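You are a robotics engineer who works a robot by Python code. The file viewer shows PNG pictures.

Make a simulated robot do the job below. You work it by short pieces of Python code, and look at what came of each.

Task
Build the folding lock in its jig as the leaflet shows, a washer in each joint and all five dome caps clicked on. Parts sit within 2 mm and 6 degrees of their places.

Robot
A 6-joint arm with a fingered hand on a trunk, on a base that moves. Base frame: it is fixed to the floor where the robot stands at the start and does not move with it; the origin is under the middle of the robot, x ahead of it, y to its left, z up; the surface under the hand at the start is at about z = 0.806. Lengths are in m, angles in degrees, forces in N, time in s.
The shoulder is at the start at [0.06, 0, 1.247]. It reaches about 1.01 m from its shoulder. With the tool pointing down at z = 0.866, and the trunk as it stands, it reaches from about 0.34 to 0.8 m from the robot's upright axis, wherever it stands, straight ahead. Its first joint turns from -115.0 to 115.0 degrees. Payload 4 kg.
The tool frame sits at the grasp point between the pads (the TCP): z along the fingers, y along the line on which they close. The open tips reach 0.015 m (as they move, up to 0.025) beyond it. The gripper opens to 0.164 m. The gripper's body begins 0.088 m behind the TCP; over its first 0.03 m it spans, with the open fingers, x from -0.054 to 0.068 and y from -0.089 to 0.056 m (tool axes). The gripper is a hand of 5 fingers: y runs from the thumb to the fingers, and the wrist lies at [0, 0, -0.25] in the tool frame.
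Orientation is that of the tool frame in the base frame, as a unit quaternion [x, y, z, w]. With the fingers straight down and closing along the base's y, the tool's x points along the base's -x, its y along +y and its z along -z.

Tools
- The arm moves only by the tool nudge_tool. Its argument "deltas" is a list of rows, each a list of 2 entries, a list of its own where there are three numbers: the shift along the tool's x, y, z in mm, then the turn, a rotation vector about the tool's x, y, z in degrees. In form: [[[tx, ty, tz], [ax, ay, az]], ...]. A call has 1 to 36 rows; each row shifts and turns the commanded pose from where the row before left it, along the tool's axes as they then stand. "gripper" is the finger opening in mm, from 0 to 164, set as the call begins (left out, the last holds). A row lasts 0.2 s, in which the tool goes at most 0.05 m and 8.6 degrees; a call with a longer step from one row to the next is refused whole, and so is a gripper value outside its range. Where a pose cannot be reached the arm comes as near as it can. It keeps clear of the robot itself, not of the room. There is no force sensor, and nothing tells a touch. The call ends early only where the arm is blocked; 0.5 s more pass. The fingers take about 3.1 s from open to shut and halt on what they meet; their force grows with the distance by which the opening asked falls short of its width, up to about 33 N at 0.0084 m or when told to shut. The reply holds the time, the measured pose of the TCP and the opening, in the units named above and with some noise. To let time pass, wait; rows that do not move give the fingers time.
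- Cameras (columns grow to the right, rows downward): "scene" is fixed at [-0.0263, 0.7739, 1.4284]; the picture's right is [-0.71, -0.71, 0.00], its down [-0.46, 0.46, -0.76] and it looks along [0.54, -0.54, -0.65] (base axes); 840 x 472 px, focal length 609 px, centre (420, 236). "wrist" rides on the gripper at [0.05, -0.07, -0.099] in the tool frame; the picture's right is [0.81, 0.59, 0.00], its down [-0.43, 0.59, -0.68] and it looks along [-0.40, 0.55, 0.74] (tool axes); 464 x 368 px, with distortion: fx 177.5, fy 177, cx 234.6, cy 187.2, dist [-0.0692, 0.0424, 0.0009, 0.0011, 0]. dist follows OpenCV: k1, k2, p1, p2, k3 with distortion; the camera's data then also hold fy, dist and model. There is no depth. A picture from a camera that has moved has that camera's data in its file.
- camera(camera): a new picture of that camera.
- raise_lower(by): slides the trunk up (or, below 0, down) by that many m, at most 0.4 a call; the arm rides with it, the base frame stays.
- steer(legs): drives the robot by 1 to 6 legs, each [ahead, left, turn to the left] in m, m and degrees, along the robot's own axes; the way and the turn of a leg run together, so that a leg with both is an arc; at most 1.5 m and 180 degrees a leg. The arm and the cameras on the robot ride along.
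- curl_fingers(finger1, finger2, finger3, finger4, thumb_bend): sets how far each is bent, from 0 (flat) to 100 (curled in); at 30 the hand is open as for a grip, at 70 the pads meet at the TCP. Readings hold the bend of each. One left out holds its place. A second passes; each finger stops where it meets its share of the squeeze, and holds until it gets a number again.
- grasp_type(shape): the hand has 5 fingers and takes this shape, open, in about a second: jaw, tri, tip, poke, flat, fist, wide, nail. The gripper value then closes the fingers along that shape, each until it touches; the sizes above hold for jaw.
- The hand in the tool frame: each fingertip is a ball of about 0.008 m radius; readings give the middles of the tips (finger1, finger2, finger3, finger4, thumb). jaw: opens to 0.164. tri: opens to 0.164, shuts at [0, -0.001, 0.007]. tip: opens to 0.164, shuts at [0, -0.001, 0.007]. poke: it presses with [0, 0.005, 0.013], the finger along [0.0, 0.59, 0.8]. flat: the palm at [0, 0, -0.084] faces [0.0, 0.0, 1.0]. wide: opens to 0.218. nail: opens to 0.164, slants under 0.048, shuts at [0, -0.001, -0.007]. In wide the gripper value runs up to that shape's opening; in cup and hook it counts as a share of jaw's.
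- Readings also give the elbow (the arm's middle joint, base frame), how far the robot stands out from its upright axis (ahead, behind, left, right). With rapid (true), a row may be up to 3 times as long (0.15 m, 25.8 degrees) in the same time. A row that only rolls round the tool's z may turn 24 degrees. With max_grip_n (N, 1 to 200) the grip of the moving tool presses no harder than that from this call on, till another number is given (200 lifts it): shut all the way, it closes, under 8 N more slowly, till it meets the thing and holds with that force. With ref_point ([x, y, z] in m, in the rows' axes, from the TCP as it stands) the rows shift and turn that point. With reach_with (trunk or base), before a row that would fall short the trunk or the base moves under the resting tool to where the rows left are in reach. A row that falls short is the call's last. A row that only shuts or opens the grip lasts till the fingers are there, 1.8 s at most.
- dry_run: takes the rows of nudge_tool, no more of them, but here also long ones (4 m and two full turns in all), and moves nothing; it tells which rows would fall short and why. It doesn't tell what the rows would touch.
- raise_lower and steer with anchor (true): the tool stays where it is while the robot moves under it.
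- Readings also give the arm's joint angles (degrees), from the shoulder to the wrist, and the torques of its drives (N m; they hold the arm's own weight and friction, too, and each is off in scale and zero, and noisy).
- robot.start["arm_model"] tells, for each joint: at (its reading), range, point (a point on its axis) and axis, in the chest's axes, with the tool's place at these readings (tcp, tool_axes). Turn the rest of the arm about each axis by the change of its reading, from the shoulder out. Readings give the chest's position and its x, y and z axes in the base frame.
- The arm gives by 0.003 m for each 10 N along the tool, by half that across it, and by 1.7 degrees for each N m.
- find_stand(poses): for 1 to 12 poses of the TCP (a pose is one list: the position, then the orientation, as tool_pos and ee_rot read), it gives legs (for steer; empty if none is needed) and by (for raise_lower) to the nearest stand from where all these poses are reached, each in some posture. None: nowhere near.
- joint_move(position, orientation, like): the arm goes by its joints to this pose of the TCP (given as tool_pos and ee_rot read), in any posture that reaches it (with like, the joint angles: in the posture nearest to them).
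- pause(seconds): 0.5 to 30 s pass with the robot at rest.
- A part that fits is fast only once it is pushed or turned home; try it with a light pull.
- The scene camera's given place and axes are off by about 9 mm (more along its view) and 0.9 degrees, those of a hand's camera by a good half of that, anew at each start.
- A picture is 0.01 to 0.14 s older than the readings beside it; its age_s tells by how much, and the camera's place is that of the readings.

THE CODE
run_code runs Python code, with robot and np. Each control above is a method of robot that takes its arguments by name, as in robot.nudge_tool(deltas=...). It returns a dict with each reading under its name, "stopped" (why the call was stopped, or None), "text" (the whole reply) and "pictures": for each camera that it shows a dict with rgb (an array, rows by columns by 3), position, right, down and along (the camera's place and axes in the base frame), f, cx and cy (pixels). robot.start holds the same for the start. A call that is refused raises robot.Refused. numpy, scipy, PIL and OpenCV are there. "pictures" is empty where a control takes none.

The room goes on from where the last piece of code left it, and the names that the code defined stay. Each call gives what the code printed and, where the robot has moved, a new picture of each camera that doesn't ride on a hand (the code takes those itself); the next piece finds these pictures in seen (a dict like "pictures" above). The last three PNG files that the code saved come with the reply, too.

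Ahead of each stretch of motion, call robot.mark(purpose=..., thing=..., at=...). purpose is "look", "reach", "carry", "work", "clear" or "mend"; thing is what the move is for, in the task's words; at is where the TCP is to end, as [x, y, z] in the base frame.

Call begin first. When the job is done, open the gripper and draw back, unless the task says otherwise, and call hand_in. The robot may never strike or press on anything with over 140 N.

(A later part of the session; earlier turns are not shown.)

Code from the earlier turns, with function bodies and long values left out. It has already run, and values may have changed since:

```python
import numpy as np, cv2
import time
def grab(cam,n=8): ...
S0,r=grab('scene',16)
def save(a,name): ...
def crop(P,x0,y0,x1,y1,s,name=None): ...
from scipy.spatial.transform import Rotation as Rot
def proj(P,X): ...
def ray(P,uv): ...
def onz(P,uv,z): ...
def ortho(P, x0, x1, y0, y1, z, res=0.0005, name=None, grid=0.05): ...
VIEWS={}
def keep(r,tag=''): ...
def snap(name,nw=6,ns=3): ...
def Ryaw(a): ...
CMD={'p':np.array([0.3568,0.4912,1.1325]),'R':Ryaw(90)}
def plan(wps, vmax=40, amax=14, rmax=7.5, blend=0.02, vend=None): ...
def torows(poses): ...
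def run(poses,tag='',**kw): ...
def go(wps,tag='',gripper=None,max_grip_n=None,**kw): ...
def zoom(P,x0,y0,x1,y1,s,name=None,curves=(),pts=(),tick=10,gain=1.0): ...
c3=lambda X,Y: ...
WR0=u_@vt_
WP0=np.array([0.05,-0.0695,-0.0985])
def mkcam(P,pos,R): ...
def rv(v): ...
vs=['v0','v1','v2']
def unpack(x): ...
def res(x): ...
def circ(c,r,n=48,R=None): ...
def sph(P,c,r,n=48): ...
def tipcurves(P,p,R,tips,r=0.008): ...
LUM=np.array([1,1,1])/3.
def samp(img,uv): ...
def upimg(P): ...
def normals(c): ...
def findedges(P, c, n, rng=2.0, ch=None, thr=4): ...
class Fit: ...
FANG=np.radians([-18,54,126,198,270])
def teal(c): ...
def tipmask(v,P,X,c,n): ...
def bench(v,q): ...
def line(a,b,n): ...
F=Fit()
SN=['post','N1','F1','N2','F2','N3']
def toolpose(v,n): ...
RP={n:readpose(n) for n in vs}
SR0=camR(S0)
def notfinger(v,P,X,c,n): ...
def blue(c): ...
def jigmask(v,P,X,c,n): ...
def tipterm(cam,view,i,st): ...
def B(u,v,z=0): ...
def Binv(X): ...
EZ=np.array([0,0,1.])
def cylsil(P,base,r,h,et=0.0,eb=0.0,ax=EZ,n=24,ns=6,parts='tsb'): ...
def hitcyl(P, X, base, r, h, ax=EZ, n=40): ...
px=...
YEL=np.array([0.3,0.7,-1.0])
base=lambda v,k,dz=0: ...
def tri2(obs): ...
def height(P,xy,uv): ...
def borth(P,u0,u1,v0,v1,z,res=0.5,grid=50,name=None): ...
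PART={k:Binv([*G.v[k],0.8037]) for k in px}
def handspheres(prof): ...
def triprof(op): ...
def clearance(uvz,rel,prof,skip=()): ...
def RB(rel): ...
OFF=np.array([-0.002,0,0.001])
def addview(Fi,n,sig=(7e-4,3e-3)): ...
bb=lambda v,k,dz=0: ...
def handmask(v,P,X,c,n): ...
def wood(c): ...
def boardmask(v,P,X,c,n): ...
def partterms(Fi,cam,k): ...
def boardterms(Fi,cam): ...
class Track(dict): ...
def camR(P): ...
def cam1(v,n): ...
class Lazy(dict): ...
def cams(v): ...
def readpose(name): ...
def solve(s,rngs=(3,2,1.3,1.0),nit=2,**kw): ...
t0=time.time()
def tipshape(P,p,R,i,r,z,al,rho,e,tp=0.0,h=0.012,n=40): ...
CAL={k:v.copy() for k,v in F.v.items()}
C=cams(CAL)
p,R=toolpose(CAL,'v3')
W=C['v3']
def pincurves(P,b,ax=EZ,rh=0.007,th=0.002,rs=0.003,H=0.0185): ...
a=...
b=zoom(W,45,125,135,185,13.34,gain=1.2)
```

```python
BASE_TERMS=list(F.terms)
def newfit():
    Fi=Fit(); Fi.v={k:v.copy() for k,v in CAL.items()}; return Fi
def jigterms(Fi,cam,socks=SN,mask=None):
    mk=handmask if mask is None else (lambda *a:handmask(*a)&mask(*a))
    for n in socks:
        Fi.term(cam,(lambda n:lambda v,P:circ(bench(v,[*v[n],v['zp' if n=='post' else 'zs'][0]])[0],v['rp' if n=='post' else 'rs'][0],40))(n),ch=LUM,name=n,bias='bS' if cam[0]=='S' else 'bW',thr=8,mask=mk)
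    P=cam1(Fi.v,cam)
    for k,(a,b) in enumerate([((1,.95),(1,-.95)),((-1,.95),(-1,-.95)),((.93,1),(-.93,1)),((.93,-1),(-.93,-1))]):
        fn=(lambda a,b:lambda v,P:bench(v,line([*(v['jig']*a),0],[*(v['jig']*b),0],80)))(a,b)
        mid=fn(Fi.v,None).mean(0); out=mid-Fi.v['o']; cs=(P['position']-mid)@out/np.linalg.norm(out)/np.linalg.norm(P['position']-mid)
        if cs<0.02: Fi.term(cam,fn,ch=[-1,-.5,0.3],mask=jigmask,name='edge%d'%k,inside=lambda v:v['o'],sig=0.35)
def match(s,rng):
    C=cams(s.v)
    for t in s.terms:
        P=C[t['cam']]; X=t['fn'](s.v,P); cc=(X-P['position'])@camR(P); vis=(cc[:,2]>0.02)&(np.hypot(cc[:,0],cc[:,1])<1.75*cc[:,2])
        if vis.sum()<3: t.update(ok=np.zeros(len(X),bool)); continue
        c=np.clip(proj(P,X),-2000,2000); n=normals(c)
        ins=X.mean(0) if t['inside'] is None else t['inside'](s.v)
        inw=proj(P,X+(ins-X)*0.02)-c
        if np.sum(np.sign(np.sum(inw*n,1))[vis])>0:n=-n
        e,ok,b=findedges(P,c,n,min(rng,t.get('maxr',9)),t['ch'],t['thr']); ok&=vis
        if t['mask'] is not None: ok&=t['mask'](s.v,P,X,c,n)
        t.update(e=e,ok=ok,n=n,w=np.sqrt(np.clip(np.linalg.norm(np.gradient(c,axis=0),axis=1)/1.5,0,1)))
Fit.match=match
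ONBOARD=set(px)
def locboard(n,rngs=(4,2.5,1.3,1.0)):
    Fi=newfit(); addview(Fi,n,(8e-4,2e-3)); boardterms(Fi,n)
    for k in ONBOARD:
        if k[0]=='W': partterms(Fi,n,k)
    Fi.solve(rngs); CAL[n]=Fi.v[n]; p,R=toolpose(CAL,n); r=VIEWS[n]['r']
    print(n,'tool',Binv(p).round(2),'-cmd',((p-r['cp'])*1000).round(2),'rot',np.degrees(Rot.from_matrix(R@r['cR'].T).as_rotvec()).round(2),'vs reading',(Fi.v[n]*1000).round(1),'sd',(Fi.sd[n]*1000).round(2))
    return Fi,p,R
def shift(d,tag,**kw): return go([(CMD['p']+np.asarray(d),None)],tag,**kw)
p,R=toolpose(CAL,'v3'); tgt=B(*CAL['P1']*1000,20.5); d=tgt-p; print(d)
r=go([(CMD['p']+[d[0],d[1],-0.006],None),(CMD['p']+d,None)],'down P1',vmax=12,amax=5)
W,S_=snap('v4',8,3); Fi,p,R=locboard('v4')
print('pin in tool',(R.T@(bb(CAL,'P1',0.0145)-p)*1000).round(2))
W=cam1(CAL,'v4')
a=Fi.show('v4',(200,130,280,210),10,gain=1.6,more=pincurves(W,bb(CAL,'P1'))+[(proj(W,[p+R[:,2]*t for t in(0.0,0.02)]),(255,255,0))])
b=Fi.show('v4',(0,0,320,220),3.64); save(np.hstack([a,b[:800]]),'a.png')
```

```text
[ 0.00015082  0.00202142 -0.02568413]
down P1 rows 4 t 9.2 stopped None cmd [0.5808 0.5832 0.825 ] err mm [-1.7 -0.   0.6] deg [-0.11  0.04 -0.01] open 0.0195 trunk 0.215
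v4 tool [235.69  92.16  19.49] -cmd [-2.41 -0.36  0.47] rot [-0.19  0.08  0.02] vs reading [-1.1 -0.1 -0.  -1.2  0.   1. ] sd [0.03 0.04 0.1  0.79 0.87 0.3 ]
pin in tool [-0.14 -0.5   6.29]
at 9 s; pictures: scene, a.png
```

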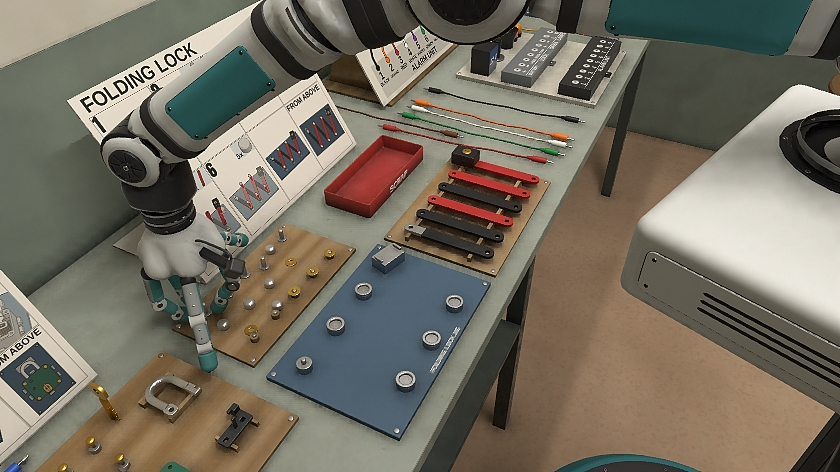

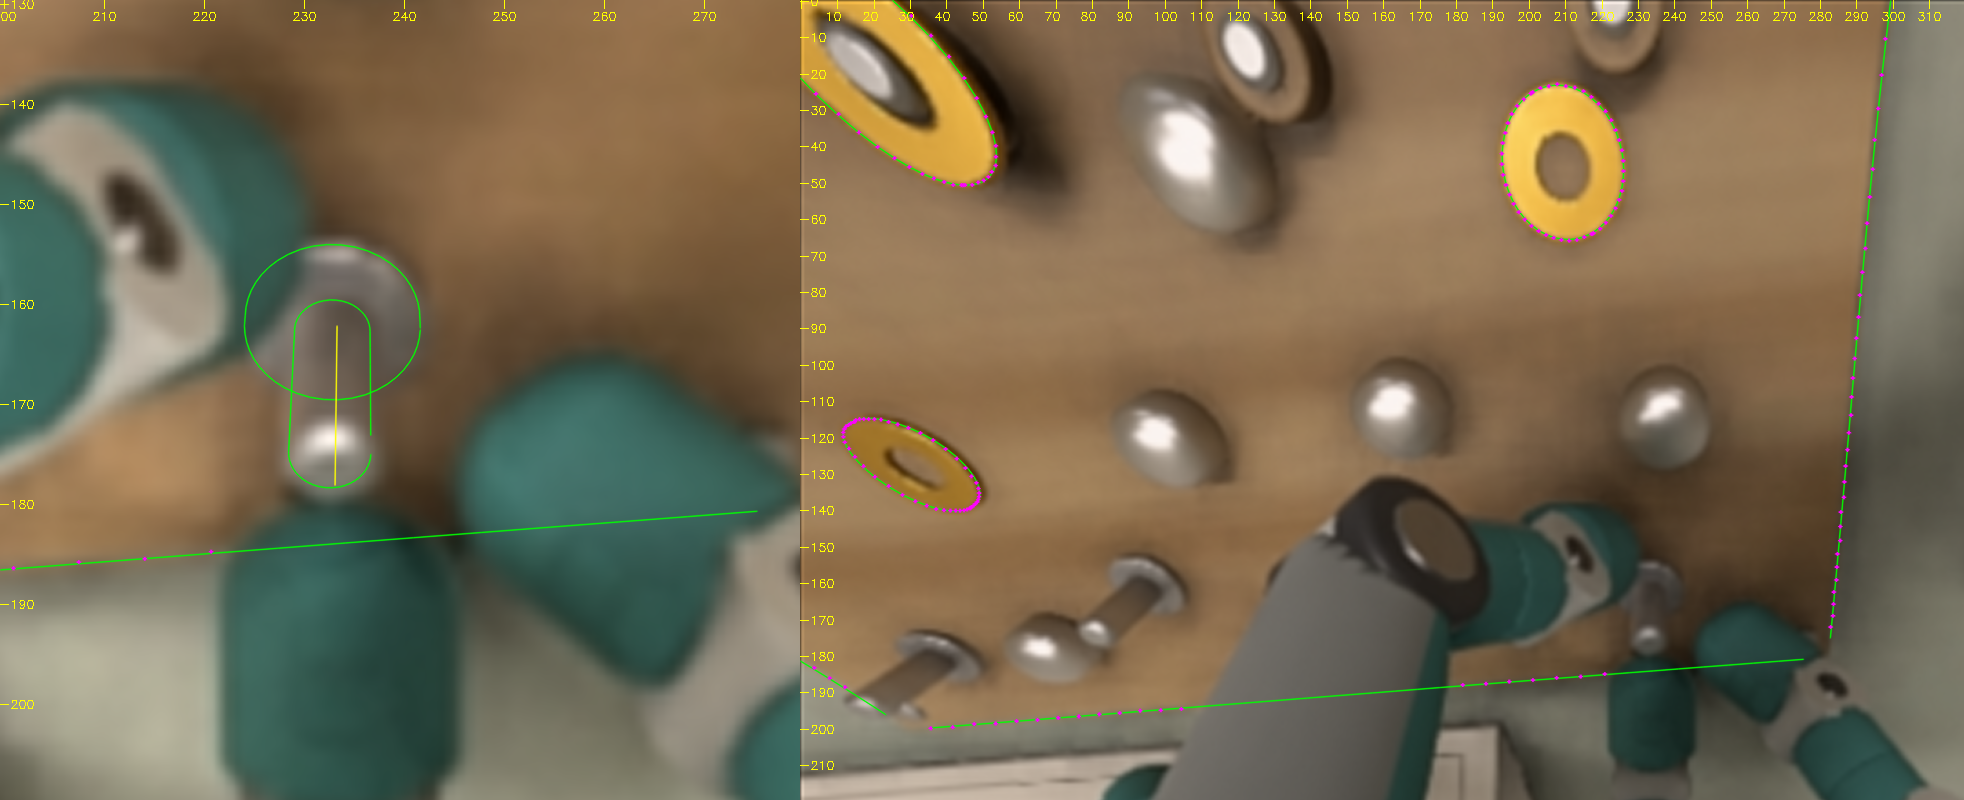

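```python
def grip(op,tag,force=None,n=1):
    k={} if force is None else {'max_grip_n':force}
    return run([(CMD['p'].copy(),CMD['R'].copy())]*n,tag,gripper=op,**k)
r=grip(0,'grip P1',8); print(r['text'])
W,S_=snap('v5',8,3); Fi,p,R=locboard('v5')
W=cam1(CAL,'v5')
a=Fi.show('v5',(200,130,280,210),10,gain=1.6,more=pincurves(W,bb(CAL,'P1'),rh=0.0073,rs=0.0034,H=0.0185)+[(proj(W,[p+R[:,2]*t for t in(0.0,0.02)]),(255,255,0))])
b=zoom(W,200,130,280,210,10,gain=1.6); save(np.hstack([a,b[:800]]),'a.png')
```

```text
grip P1 rows 1 t 10.7 stopped None cmd [0.5808 0.5832 0.825 ] err mm [-1.7 -0.1  1. ] deg [-0.11  0.04 -0.01] open 0.0005 trunk 0.215
t: 10.7
tool_pos: [0.5791, 0.5831, 0.826]
ee_rot: [0.358, 0.934, -0.001, 0.0]
opening: 0.0005
shape: tri
bend: [13.0, 68.0, 69.0, 13.0, 70.0]
fingertips: [[0.1051, -0.0344, -0.0032], [0.006, 0.0079, 0.008], [-0.0067, 0.0066, 0.0073], [-0.1054, -0.0341, -0.0043], [-0.0003, -0.0079, 0.007]]
joint angles: [-34.7, 77.4, 0.0, 48.9, 0.0, 53.8, -13.4]
joint torques: [1.28, -29.0, -0.2, -10.97, -0.02, -0.03, -0.13]
elbow: [0.2907, 0.3798, 1.2827]
joints allow a turn about the tool's z of: [180.0, -160.0]
trunk travel left (down, up): [-0.775, 0.215]
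robot x, y, heading: [-0.0593, 0.1822, -0.1]
stands out: [0.706, 0.337, 0.46, 0.313]
chest position: [-0.0574, 0.1838, 1.2467]
chest axes: [[1.0, -0.0001, -0.002], [0.0001, 1.0, -0.0025], [0.002, 0.0025, 1.0]]
v5 tool [235.69  92.07  19.82] -cmd [-2.37 -0.43  0.81] rot [-0.23  0.11 -0.01] vs reading [-1.  -0.1 -0.  -1.9  0.8  0.6] sd [0.03 0.04 0.12 0.92 0.94 0.3 ]
at 11 s; pictures: scene, a.png
```

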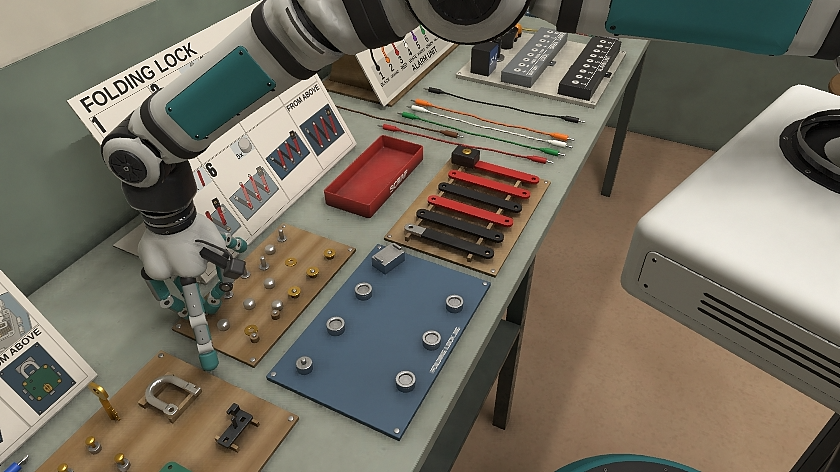

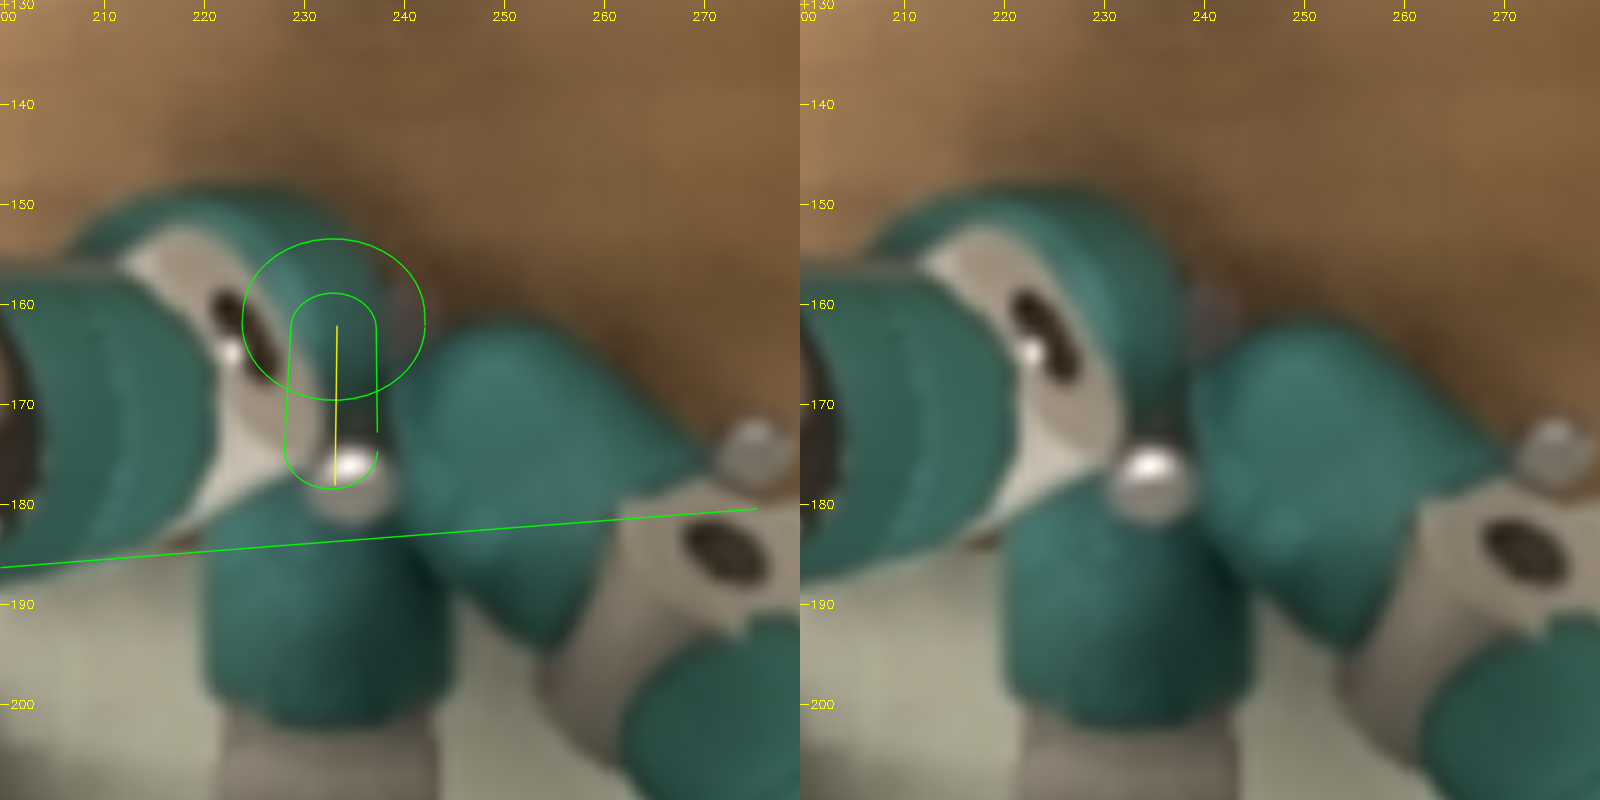

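```python
robot.mark(purpose='carry',thing='first pin to its socket in the jig',at=list(B(*CAL['F1']*1000,32)))
p0=CMD['p'].copy()
r=go([(p0+[0,0,0.022],None),(B(205,85,58)-OFF,RB(55))],'lift P1',vmax=18,amax=6,blend=0.012); print(r['fingertips'],r['bend'])
W,S_=snap('v6',8,4); Fi,p,R=locboard('v6')
W=cam1(CAL,'v6'); Sx=cam1(CAL,'Sv6'); q=proj(Sx,p+R[:,2]*0.012)[0]
pb=p+R@np.array([0,0.0022,0.0215])
a=zoom(W,205,140,265,200,13,gain=1.6,curves=pincurves(W,pb,-R[:,2],rh=0.0073,rs=0.0034)); b=zoom(Sx,q[0]-30,q[1]-30,q[0]+30,q[1]+30,13,gain=1.4,curves=pincurves(Sx,pb,-R[:,2],rh=0.0073,rs=0.0034))
a2=zoom(W,205,140,265,200,13,gain=1.6); b2=zoom(Sx,q[0]-30,q[1]-30,q[0]+30,q[1]+30,13,gain=1.4)
save(np.vstack([np.hstack([a,b]),np.hstack([a2,b2])]),'a.png')
```

```text
lift P1 rows 7 t 12.5 stopped None cmd [0.5534 0.5665 0.863 ] err mm [-2.3 -1.3  1.7] deg [-0.11  0.02  0.13] open 0.002 trunk 0.215
[[0.0892, -0.0296, 0.0049], [0.0063, 0.0081, 0.0071], [-0.0067, 0.0066, 0.0073], [-0.0898, -0.0288, 0.0052], [-0.0003, -0.0079, 0.007]] [27.0, 68.0, 69.0, 26.0, 69.0]
v6 tool [204.5   84.36  58.97] -cmd [-2.28 -0.76  1.97] rot [-0.05 -0.13  0.06] vs reading [ 0.2 -0.1  0.6  0.6 -0.6  0.1] sd [0.06 0.08 0.09 1.03 0.98 0.37]
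at 13 s; pictures: scene, a.png
```

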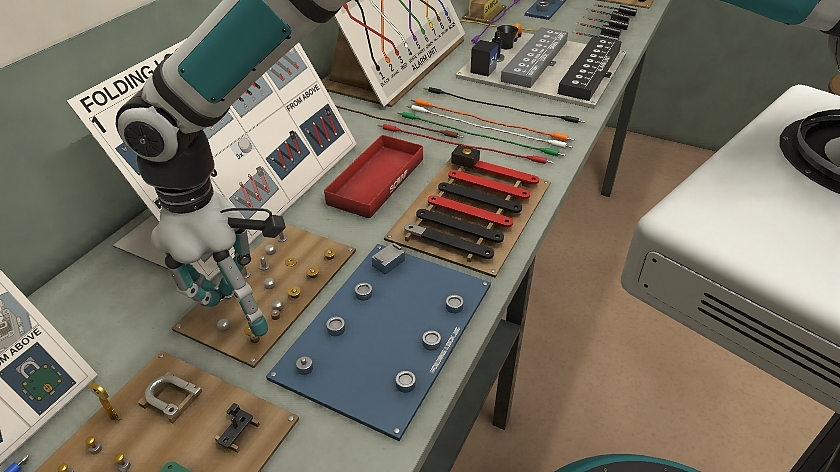

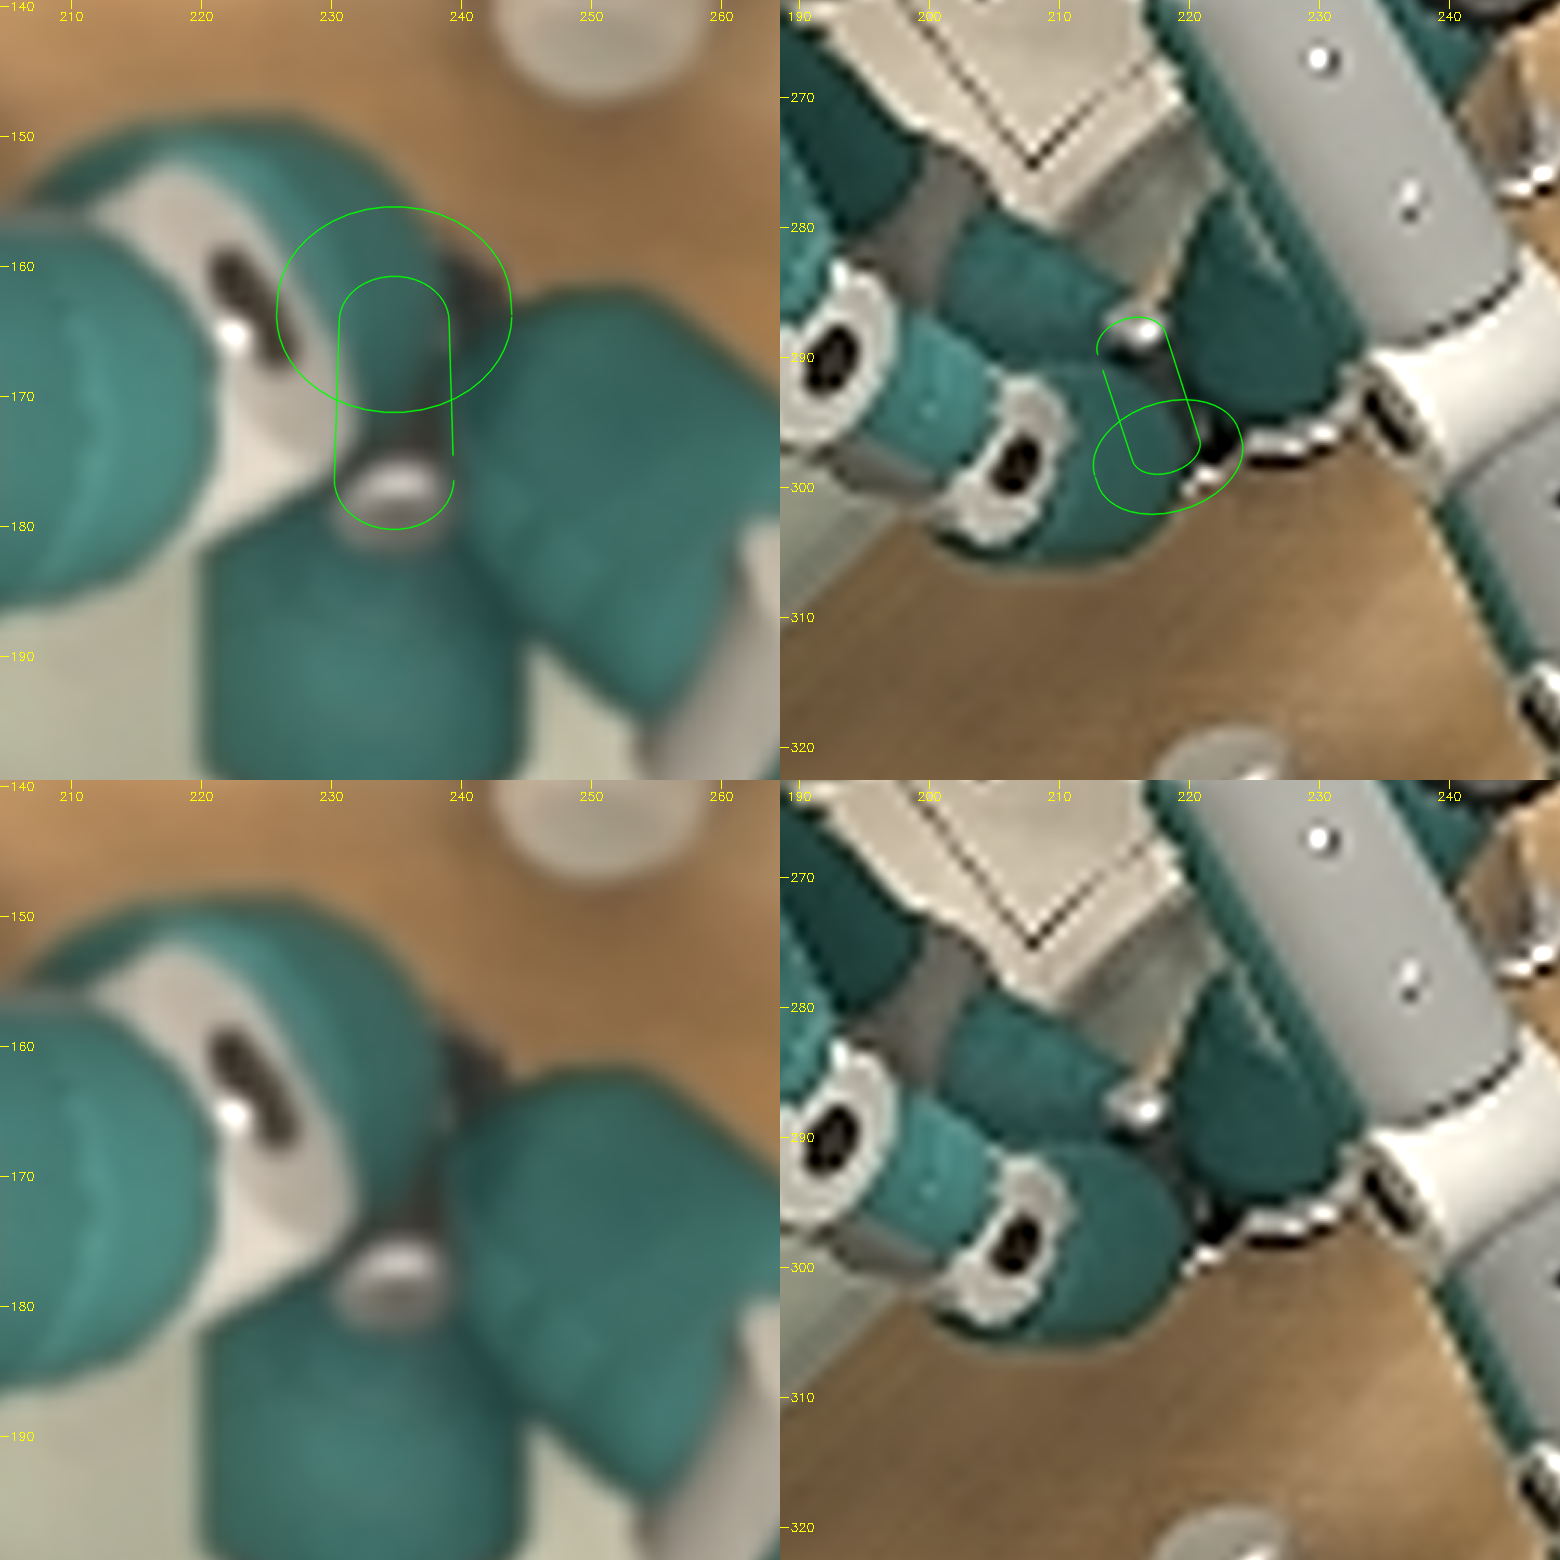

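```python
GT=np.array([1,-0.6,-0.4])  # grey against teal
def sel(f): return lambda v,P,X,c,n:f(c,n)
# shape of the pin, from the standing pin in v4 and v3
Fi=newfit(); Fi.add('P1',CAL['P1'],0.001); Fi.add('ph',[0.0074],0.001); Fi.add('pt',[0.0034,0.019],0.002)
zb=-0.002; pbase=lambda v:bench(v,[*v['P1'],zb])[0]
for n in('v3','v4'):
    Fi.term(n,lambda v,P:cylsil(P,pbase(v),v['ph'][0],0.0025,0.0005,0.0005,ns=1),ch=[-.6,0,1],thr=1.5,mask=lambda v,P,X,c,n:~hitcyl(P,X,pbase(v),0.0045,0.022)&handmask(v,P,X,c,n),name='head')
    Fi.term(n,lambda v,P:cylsil(P,pbase(v)+EZ*0.009,v['pt'][0],v['pt'][1]-0.009,0.0015,parts='ts',n=16,ns=8),ch=[-.6,0,1],thr=1.0,mask=handmask,name='shaft')
Fi.solve((1.2,1.0)); print({k:(Fi.v[k]*1000).round(2) for k in Fi.pri}); Fi.report()
a=Fi.show('v4',(218,148,248,188),20,gain=1.8); b=Fi.show('v3',(221,130,251,170),20,gain=1.8)
c=zoom(cam1(CAL,'v6'),220,148,250,188,20,gain=1.8)
save(np.hstack([a,b,c]),'a.png')
```

```text
{'P1': array([235.66,  91.67]), 'ph': array([7.28]), 'pt': array([ 3.52, 18.72])}
v3 head 29 mean -0.07 rms 0.14 | v3 shaft 9 mean 0.28 rms 0.39 | v4 head 26 mean 0.06 rms 0.18 | v4 shaft 26 mean -0.07 rms 0.41 |
at 13 s; pictures: a.png
```

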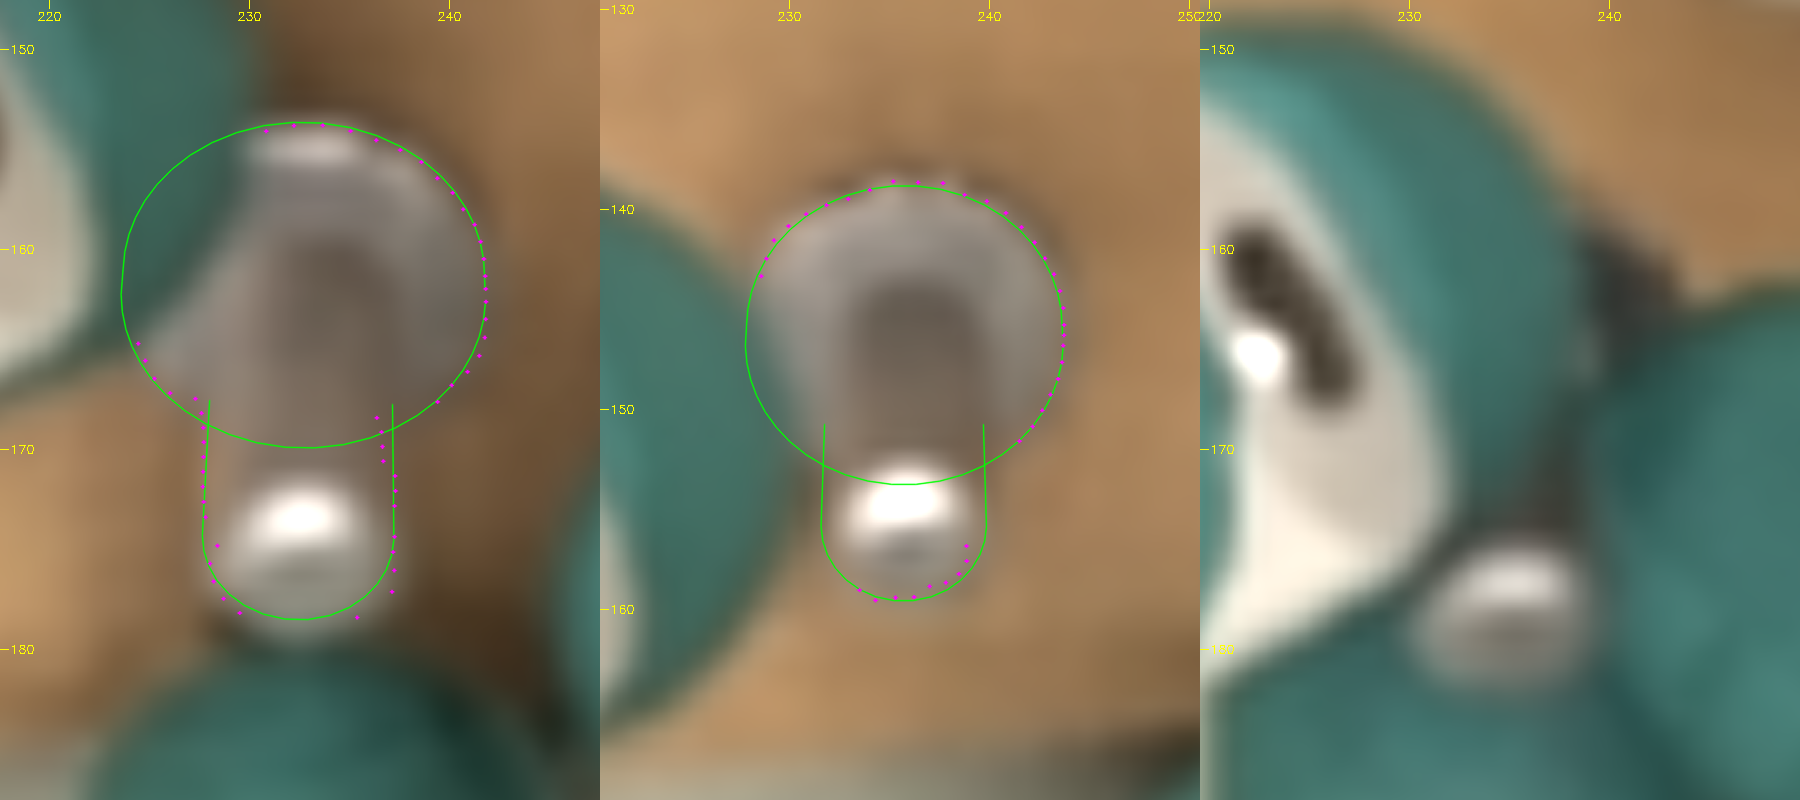

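```python
OFF=np.array([-0.0025,-0.0004,0.0013])
PINOFF=np.array([-0.0004,0.002,0.0218])
def locjig(n,socks=SN,rngs=(4,2.5,1.3,1.0),mask=None,board=True):
    Fi=newfit(); addview(Fi,n,(8e-4,2e-3)); jigterms(Fi,n,socks,mask)
    if board: boardterms(Fi,n)
    Fi.solve(rngs); CAL[n]=Fi.v[n]; p,R=toolpose(CAL,n); r=VIEWS[n]['r']
    print(n,'tool',Binv(p).round(2),'-cmd',((p-r['cp'])*1000).round(2),'rot',np.degrees(Rot.from_matrix(R@r['cR'].T).as_rotvec()).round(2),'vs reading',(Fi.v[n]*1000).round(1),'sd',(Fi.sd[n]*1000).round(2))
    return Fi,p,R
Rt=RB(45); tgt=B(*CAL['F1']*1000,15.5)-Rt@PINOFF-OFF
r=go([(tgt+[0,0,0.022],Rt),(tgt,None)],'over F1',vmax=35,amax=10,blend=0.02); print(r['fingertips'],r['bend'])
W,S_=snap('v7',10,4); Fi,p,R=locjig('v7',[s for s in SN if s!='F1'])
def pair(n,X,curves=lambda P:[],hw=25,hs=22,sc=800,gain=1.4,raw=True,name='a.png',Fi=None):
    out=[]
    for cam,h in((n,hw),('S'+n,hs)):
        P=cam1(CAL,cam); q=np.round(proj(P,X)[0]); box=(q[0]-h,q[1]-h,q[0]+h,q[1]+h)
        a=zoom(P,*box,sc/2/h,gain=gain,curves=curves(P)) if Fi is None else Fi.show(cam,box,sc/2/h,gain=gain,more=curves(P))
        a=cv2.resize(a,(sc,sc))
        out.append(np.vstack([a,cv2.resize(zoom(P,*box,sc/2/h,gain=gain),(sc,sc))]) if raw else a)
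    save(np.hstack(out),name)
sockc=lambda P,k:[(proj(P,circ(B(*CAL[k]*1000,12),r_)),(255,255,0)) for r_ in(0.0115,0.008)]
pb=p+R@PINOFF; print(Binv(pb),CAL['F1']*1000)
pair('v7',pb+EZ*0.005,lambda P:pincurves(P,pb,-R[:,2],rh=0.0073,th=0.0025,rs=0.0035,H=0.019)+sockc(P,'F1'),sc=700)
Fi.show('v7',(0,0,400,260),4,'b.png')
```

```text
over F1 rows 8 t 14.5 stopped None cmd [0.4277 0.4725 0.842 ] err mm [-2.6 -0.1  1.9] deg [ 0.19  0.31 -0.25] open 0.002 trunk 0.215
[[0.0892, -0.0296, 0.0049], [0.0073, 0.0075, 0.007], [-0.0046, 0.0067, 0.0075], [-0.0898, -0.0288, 0.0052], [-0.0003, -0.0079, 0.007]] [27.0, 69.0, 69.0, 26.0, 69.0]
v7 tool [55.36 35.14 37.39] -cmd [-2.85 -0.05  1.39] rot [ 0.13  0.07 -0.27] vs reading [ 0.2 -0.4 -0.4 -0.2 -2.2  0. ] sd [0.06 0.06 0.05 0.61 0.56 0.48]
[57.0574358  36.31966495 15.59705846] [57.28857954 35.82897926]
at 14 s; pictures: scene, a.png, b.png
```

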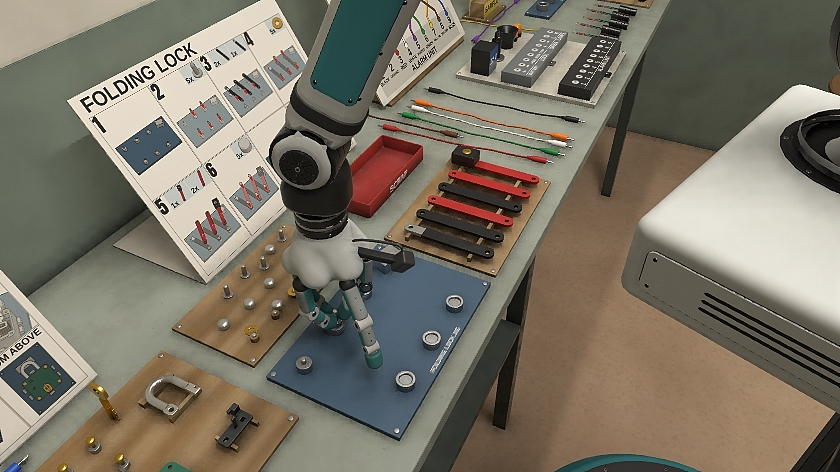

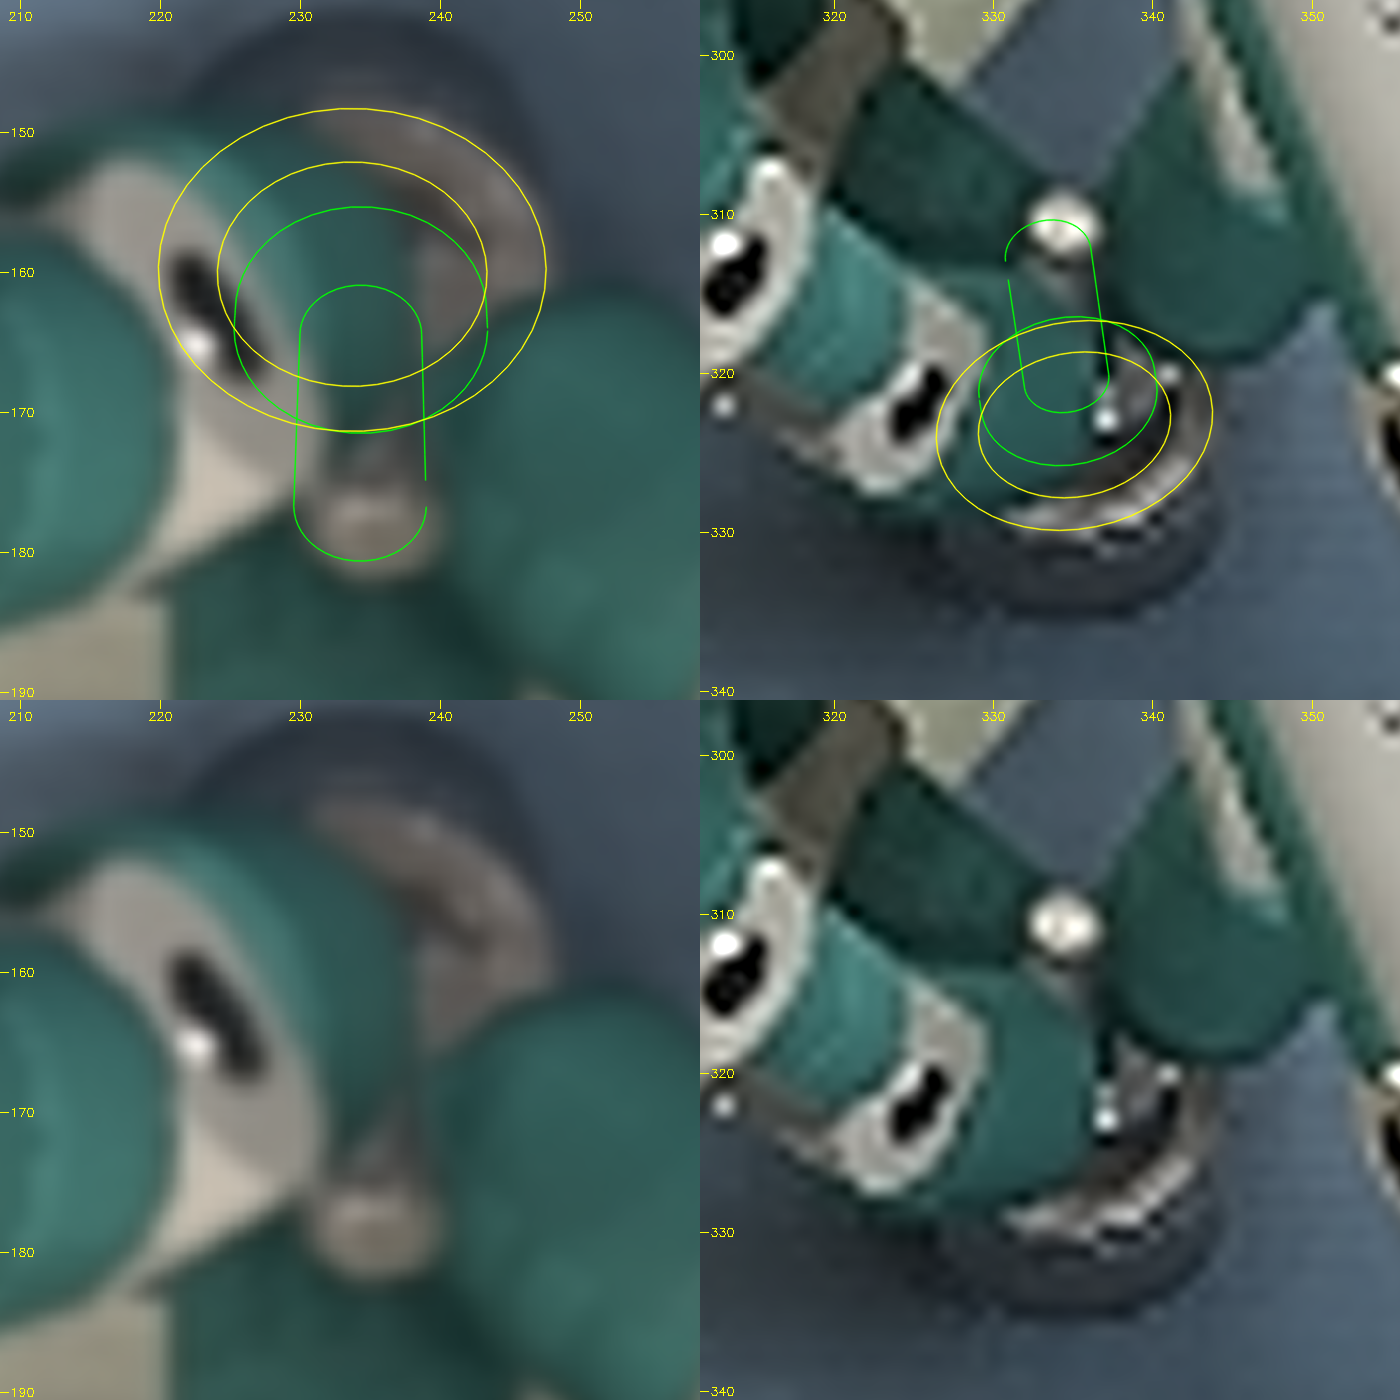

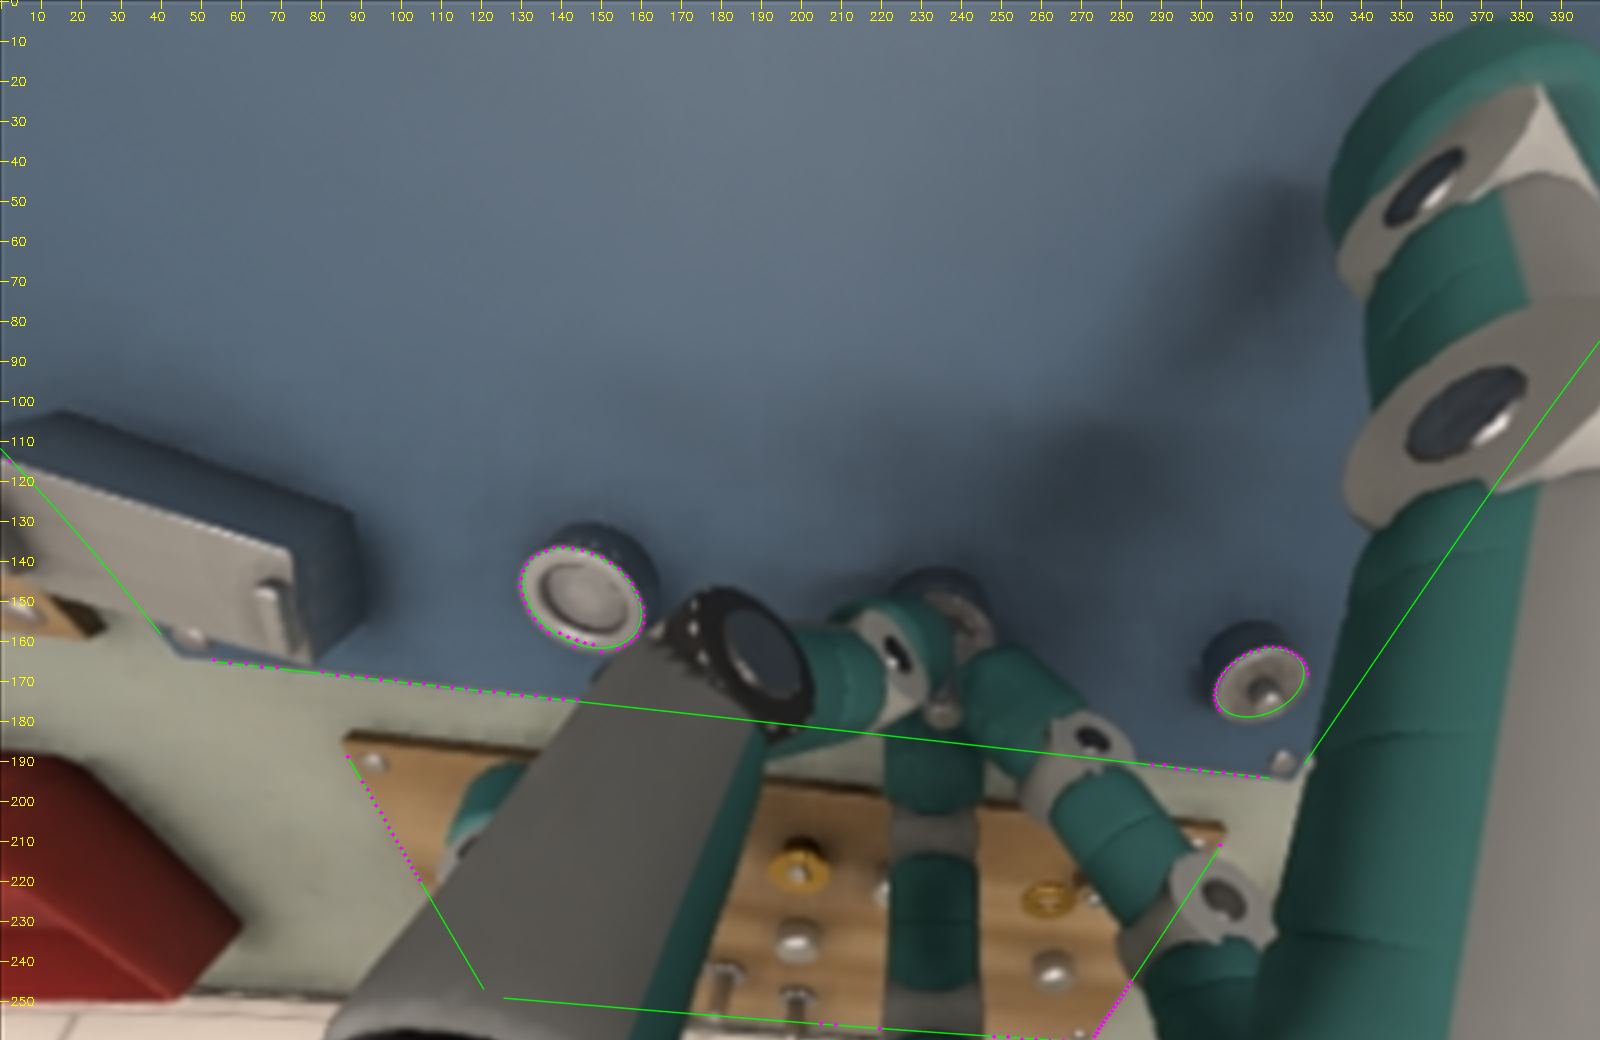

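```python
def up3(P,c): return samp(upimg(P),(c+0.5)*3-0.5)
def pinfit(n,extra_views=(),prior=None,head=True,tiltsig=2.0):
    Fi=newfit(); Fi.add('po',PINOFF if prior is None else prior,[0.002,0.002,0.0006]); Fi.add('pa',[0,0],np.radians(tiltsig))
    def pose(v,m):
        p,R=toolpose(v,m); return p+R@v['po'], R@rv([*v['pa'],0])@np.array([0,0,-1.])
    for m in (n,)+tuple(extra_views):
        def top(v,P,m=m): b,ax=pose(v,m); return cylsil(P,b+ax*0.012,0.0034,0.007,0.0015,ax=ax,parts='t',n=20)
        def ins(v,m=m): b,ax=pose(v,m); return b+ax*0.017
        Fi.term(m,top,ch=GT,thr=2,mask=lambda v,P,X,c,nn:teal(up3(P,c+nn*2.2)),name='top',inside=ins,sig=0.3)
        Fi.term('S'+m,top,ch=LUM,thr=10,name='top',inside=ins,sig=0.6)
    Fi.pose=pose; return Fi
Fi=pinfit('v7'); Fi.solve((2,1.5,1.0)); print((Fi.v['po']*1000).round(2),np.degrees(Fi.v['pa']).round(1),(Fi.sd['po']*1000).round(2)); Fi.report()
b,ax=Fi.pose(Fi.v,'v7'); print(Binv(b),Binv(b+ax*0.019))
pair('v7',b+EZ*0.008,lambda P:pincurves(P,b,ax,rh=0.0073,th=0.0025,rs=0.0034,H=0.019)+[(proj(P,circ(b+ax*0.0025,0.007)),(0,255,255))],hw=18,hs=14,sc=700,Fi=Fi,raw=False,gain=1.7)
b6,ax6=Fi.pose(Fi.v,'v6')
pair('v6',b6+EZ*0.008,lambda P:pincurves(P,b6,ax6,rh=0.0073,th=0.0025,rs=0.0034,H=0.019)+[(proj(P,circ(b6+ax6*0.0025,0.007)),(0,255,255))],hw=18,hs=14,sc=700,raw=False,gain=1.7,name='b.png')
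S=cam1(CAL,'S'); b1=B(235.66,91.67,-2); b2=B(*CAL['P2']*1000,-2)
save(np.hstack([zoom(S,q[0]-14,q[1]-18,q[0]+14,q[1]+10,25,gain=1.4,curves=pincurves(S,bx,rh=0.0073,th=0.0025,rs=0.0034,H=0.019)+[(proj(S,circ(bx+EZ*0.0025,0.007)),(0,255,255))]) for bx in(b1,b2) for q in np.round(proj(S,bx))]),'c.png')
```

```text
[-0.64  3.55 21.42] [0.6 0.2] [0.63 0.67 0.56]
v7 top 20 mean -0.11 rms 0.23 | Sv7 top 4 mean -0.58 rms 0.77 | 
[58.33179566 37.23564477 15.98067703] [58.52351036 37.27521069 34.97966858]
at 14 s; pictures: a.png, b.png, c.png
```

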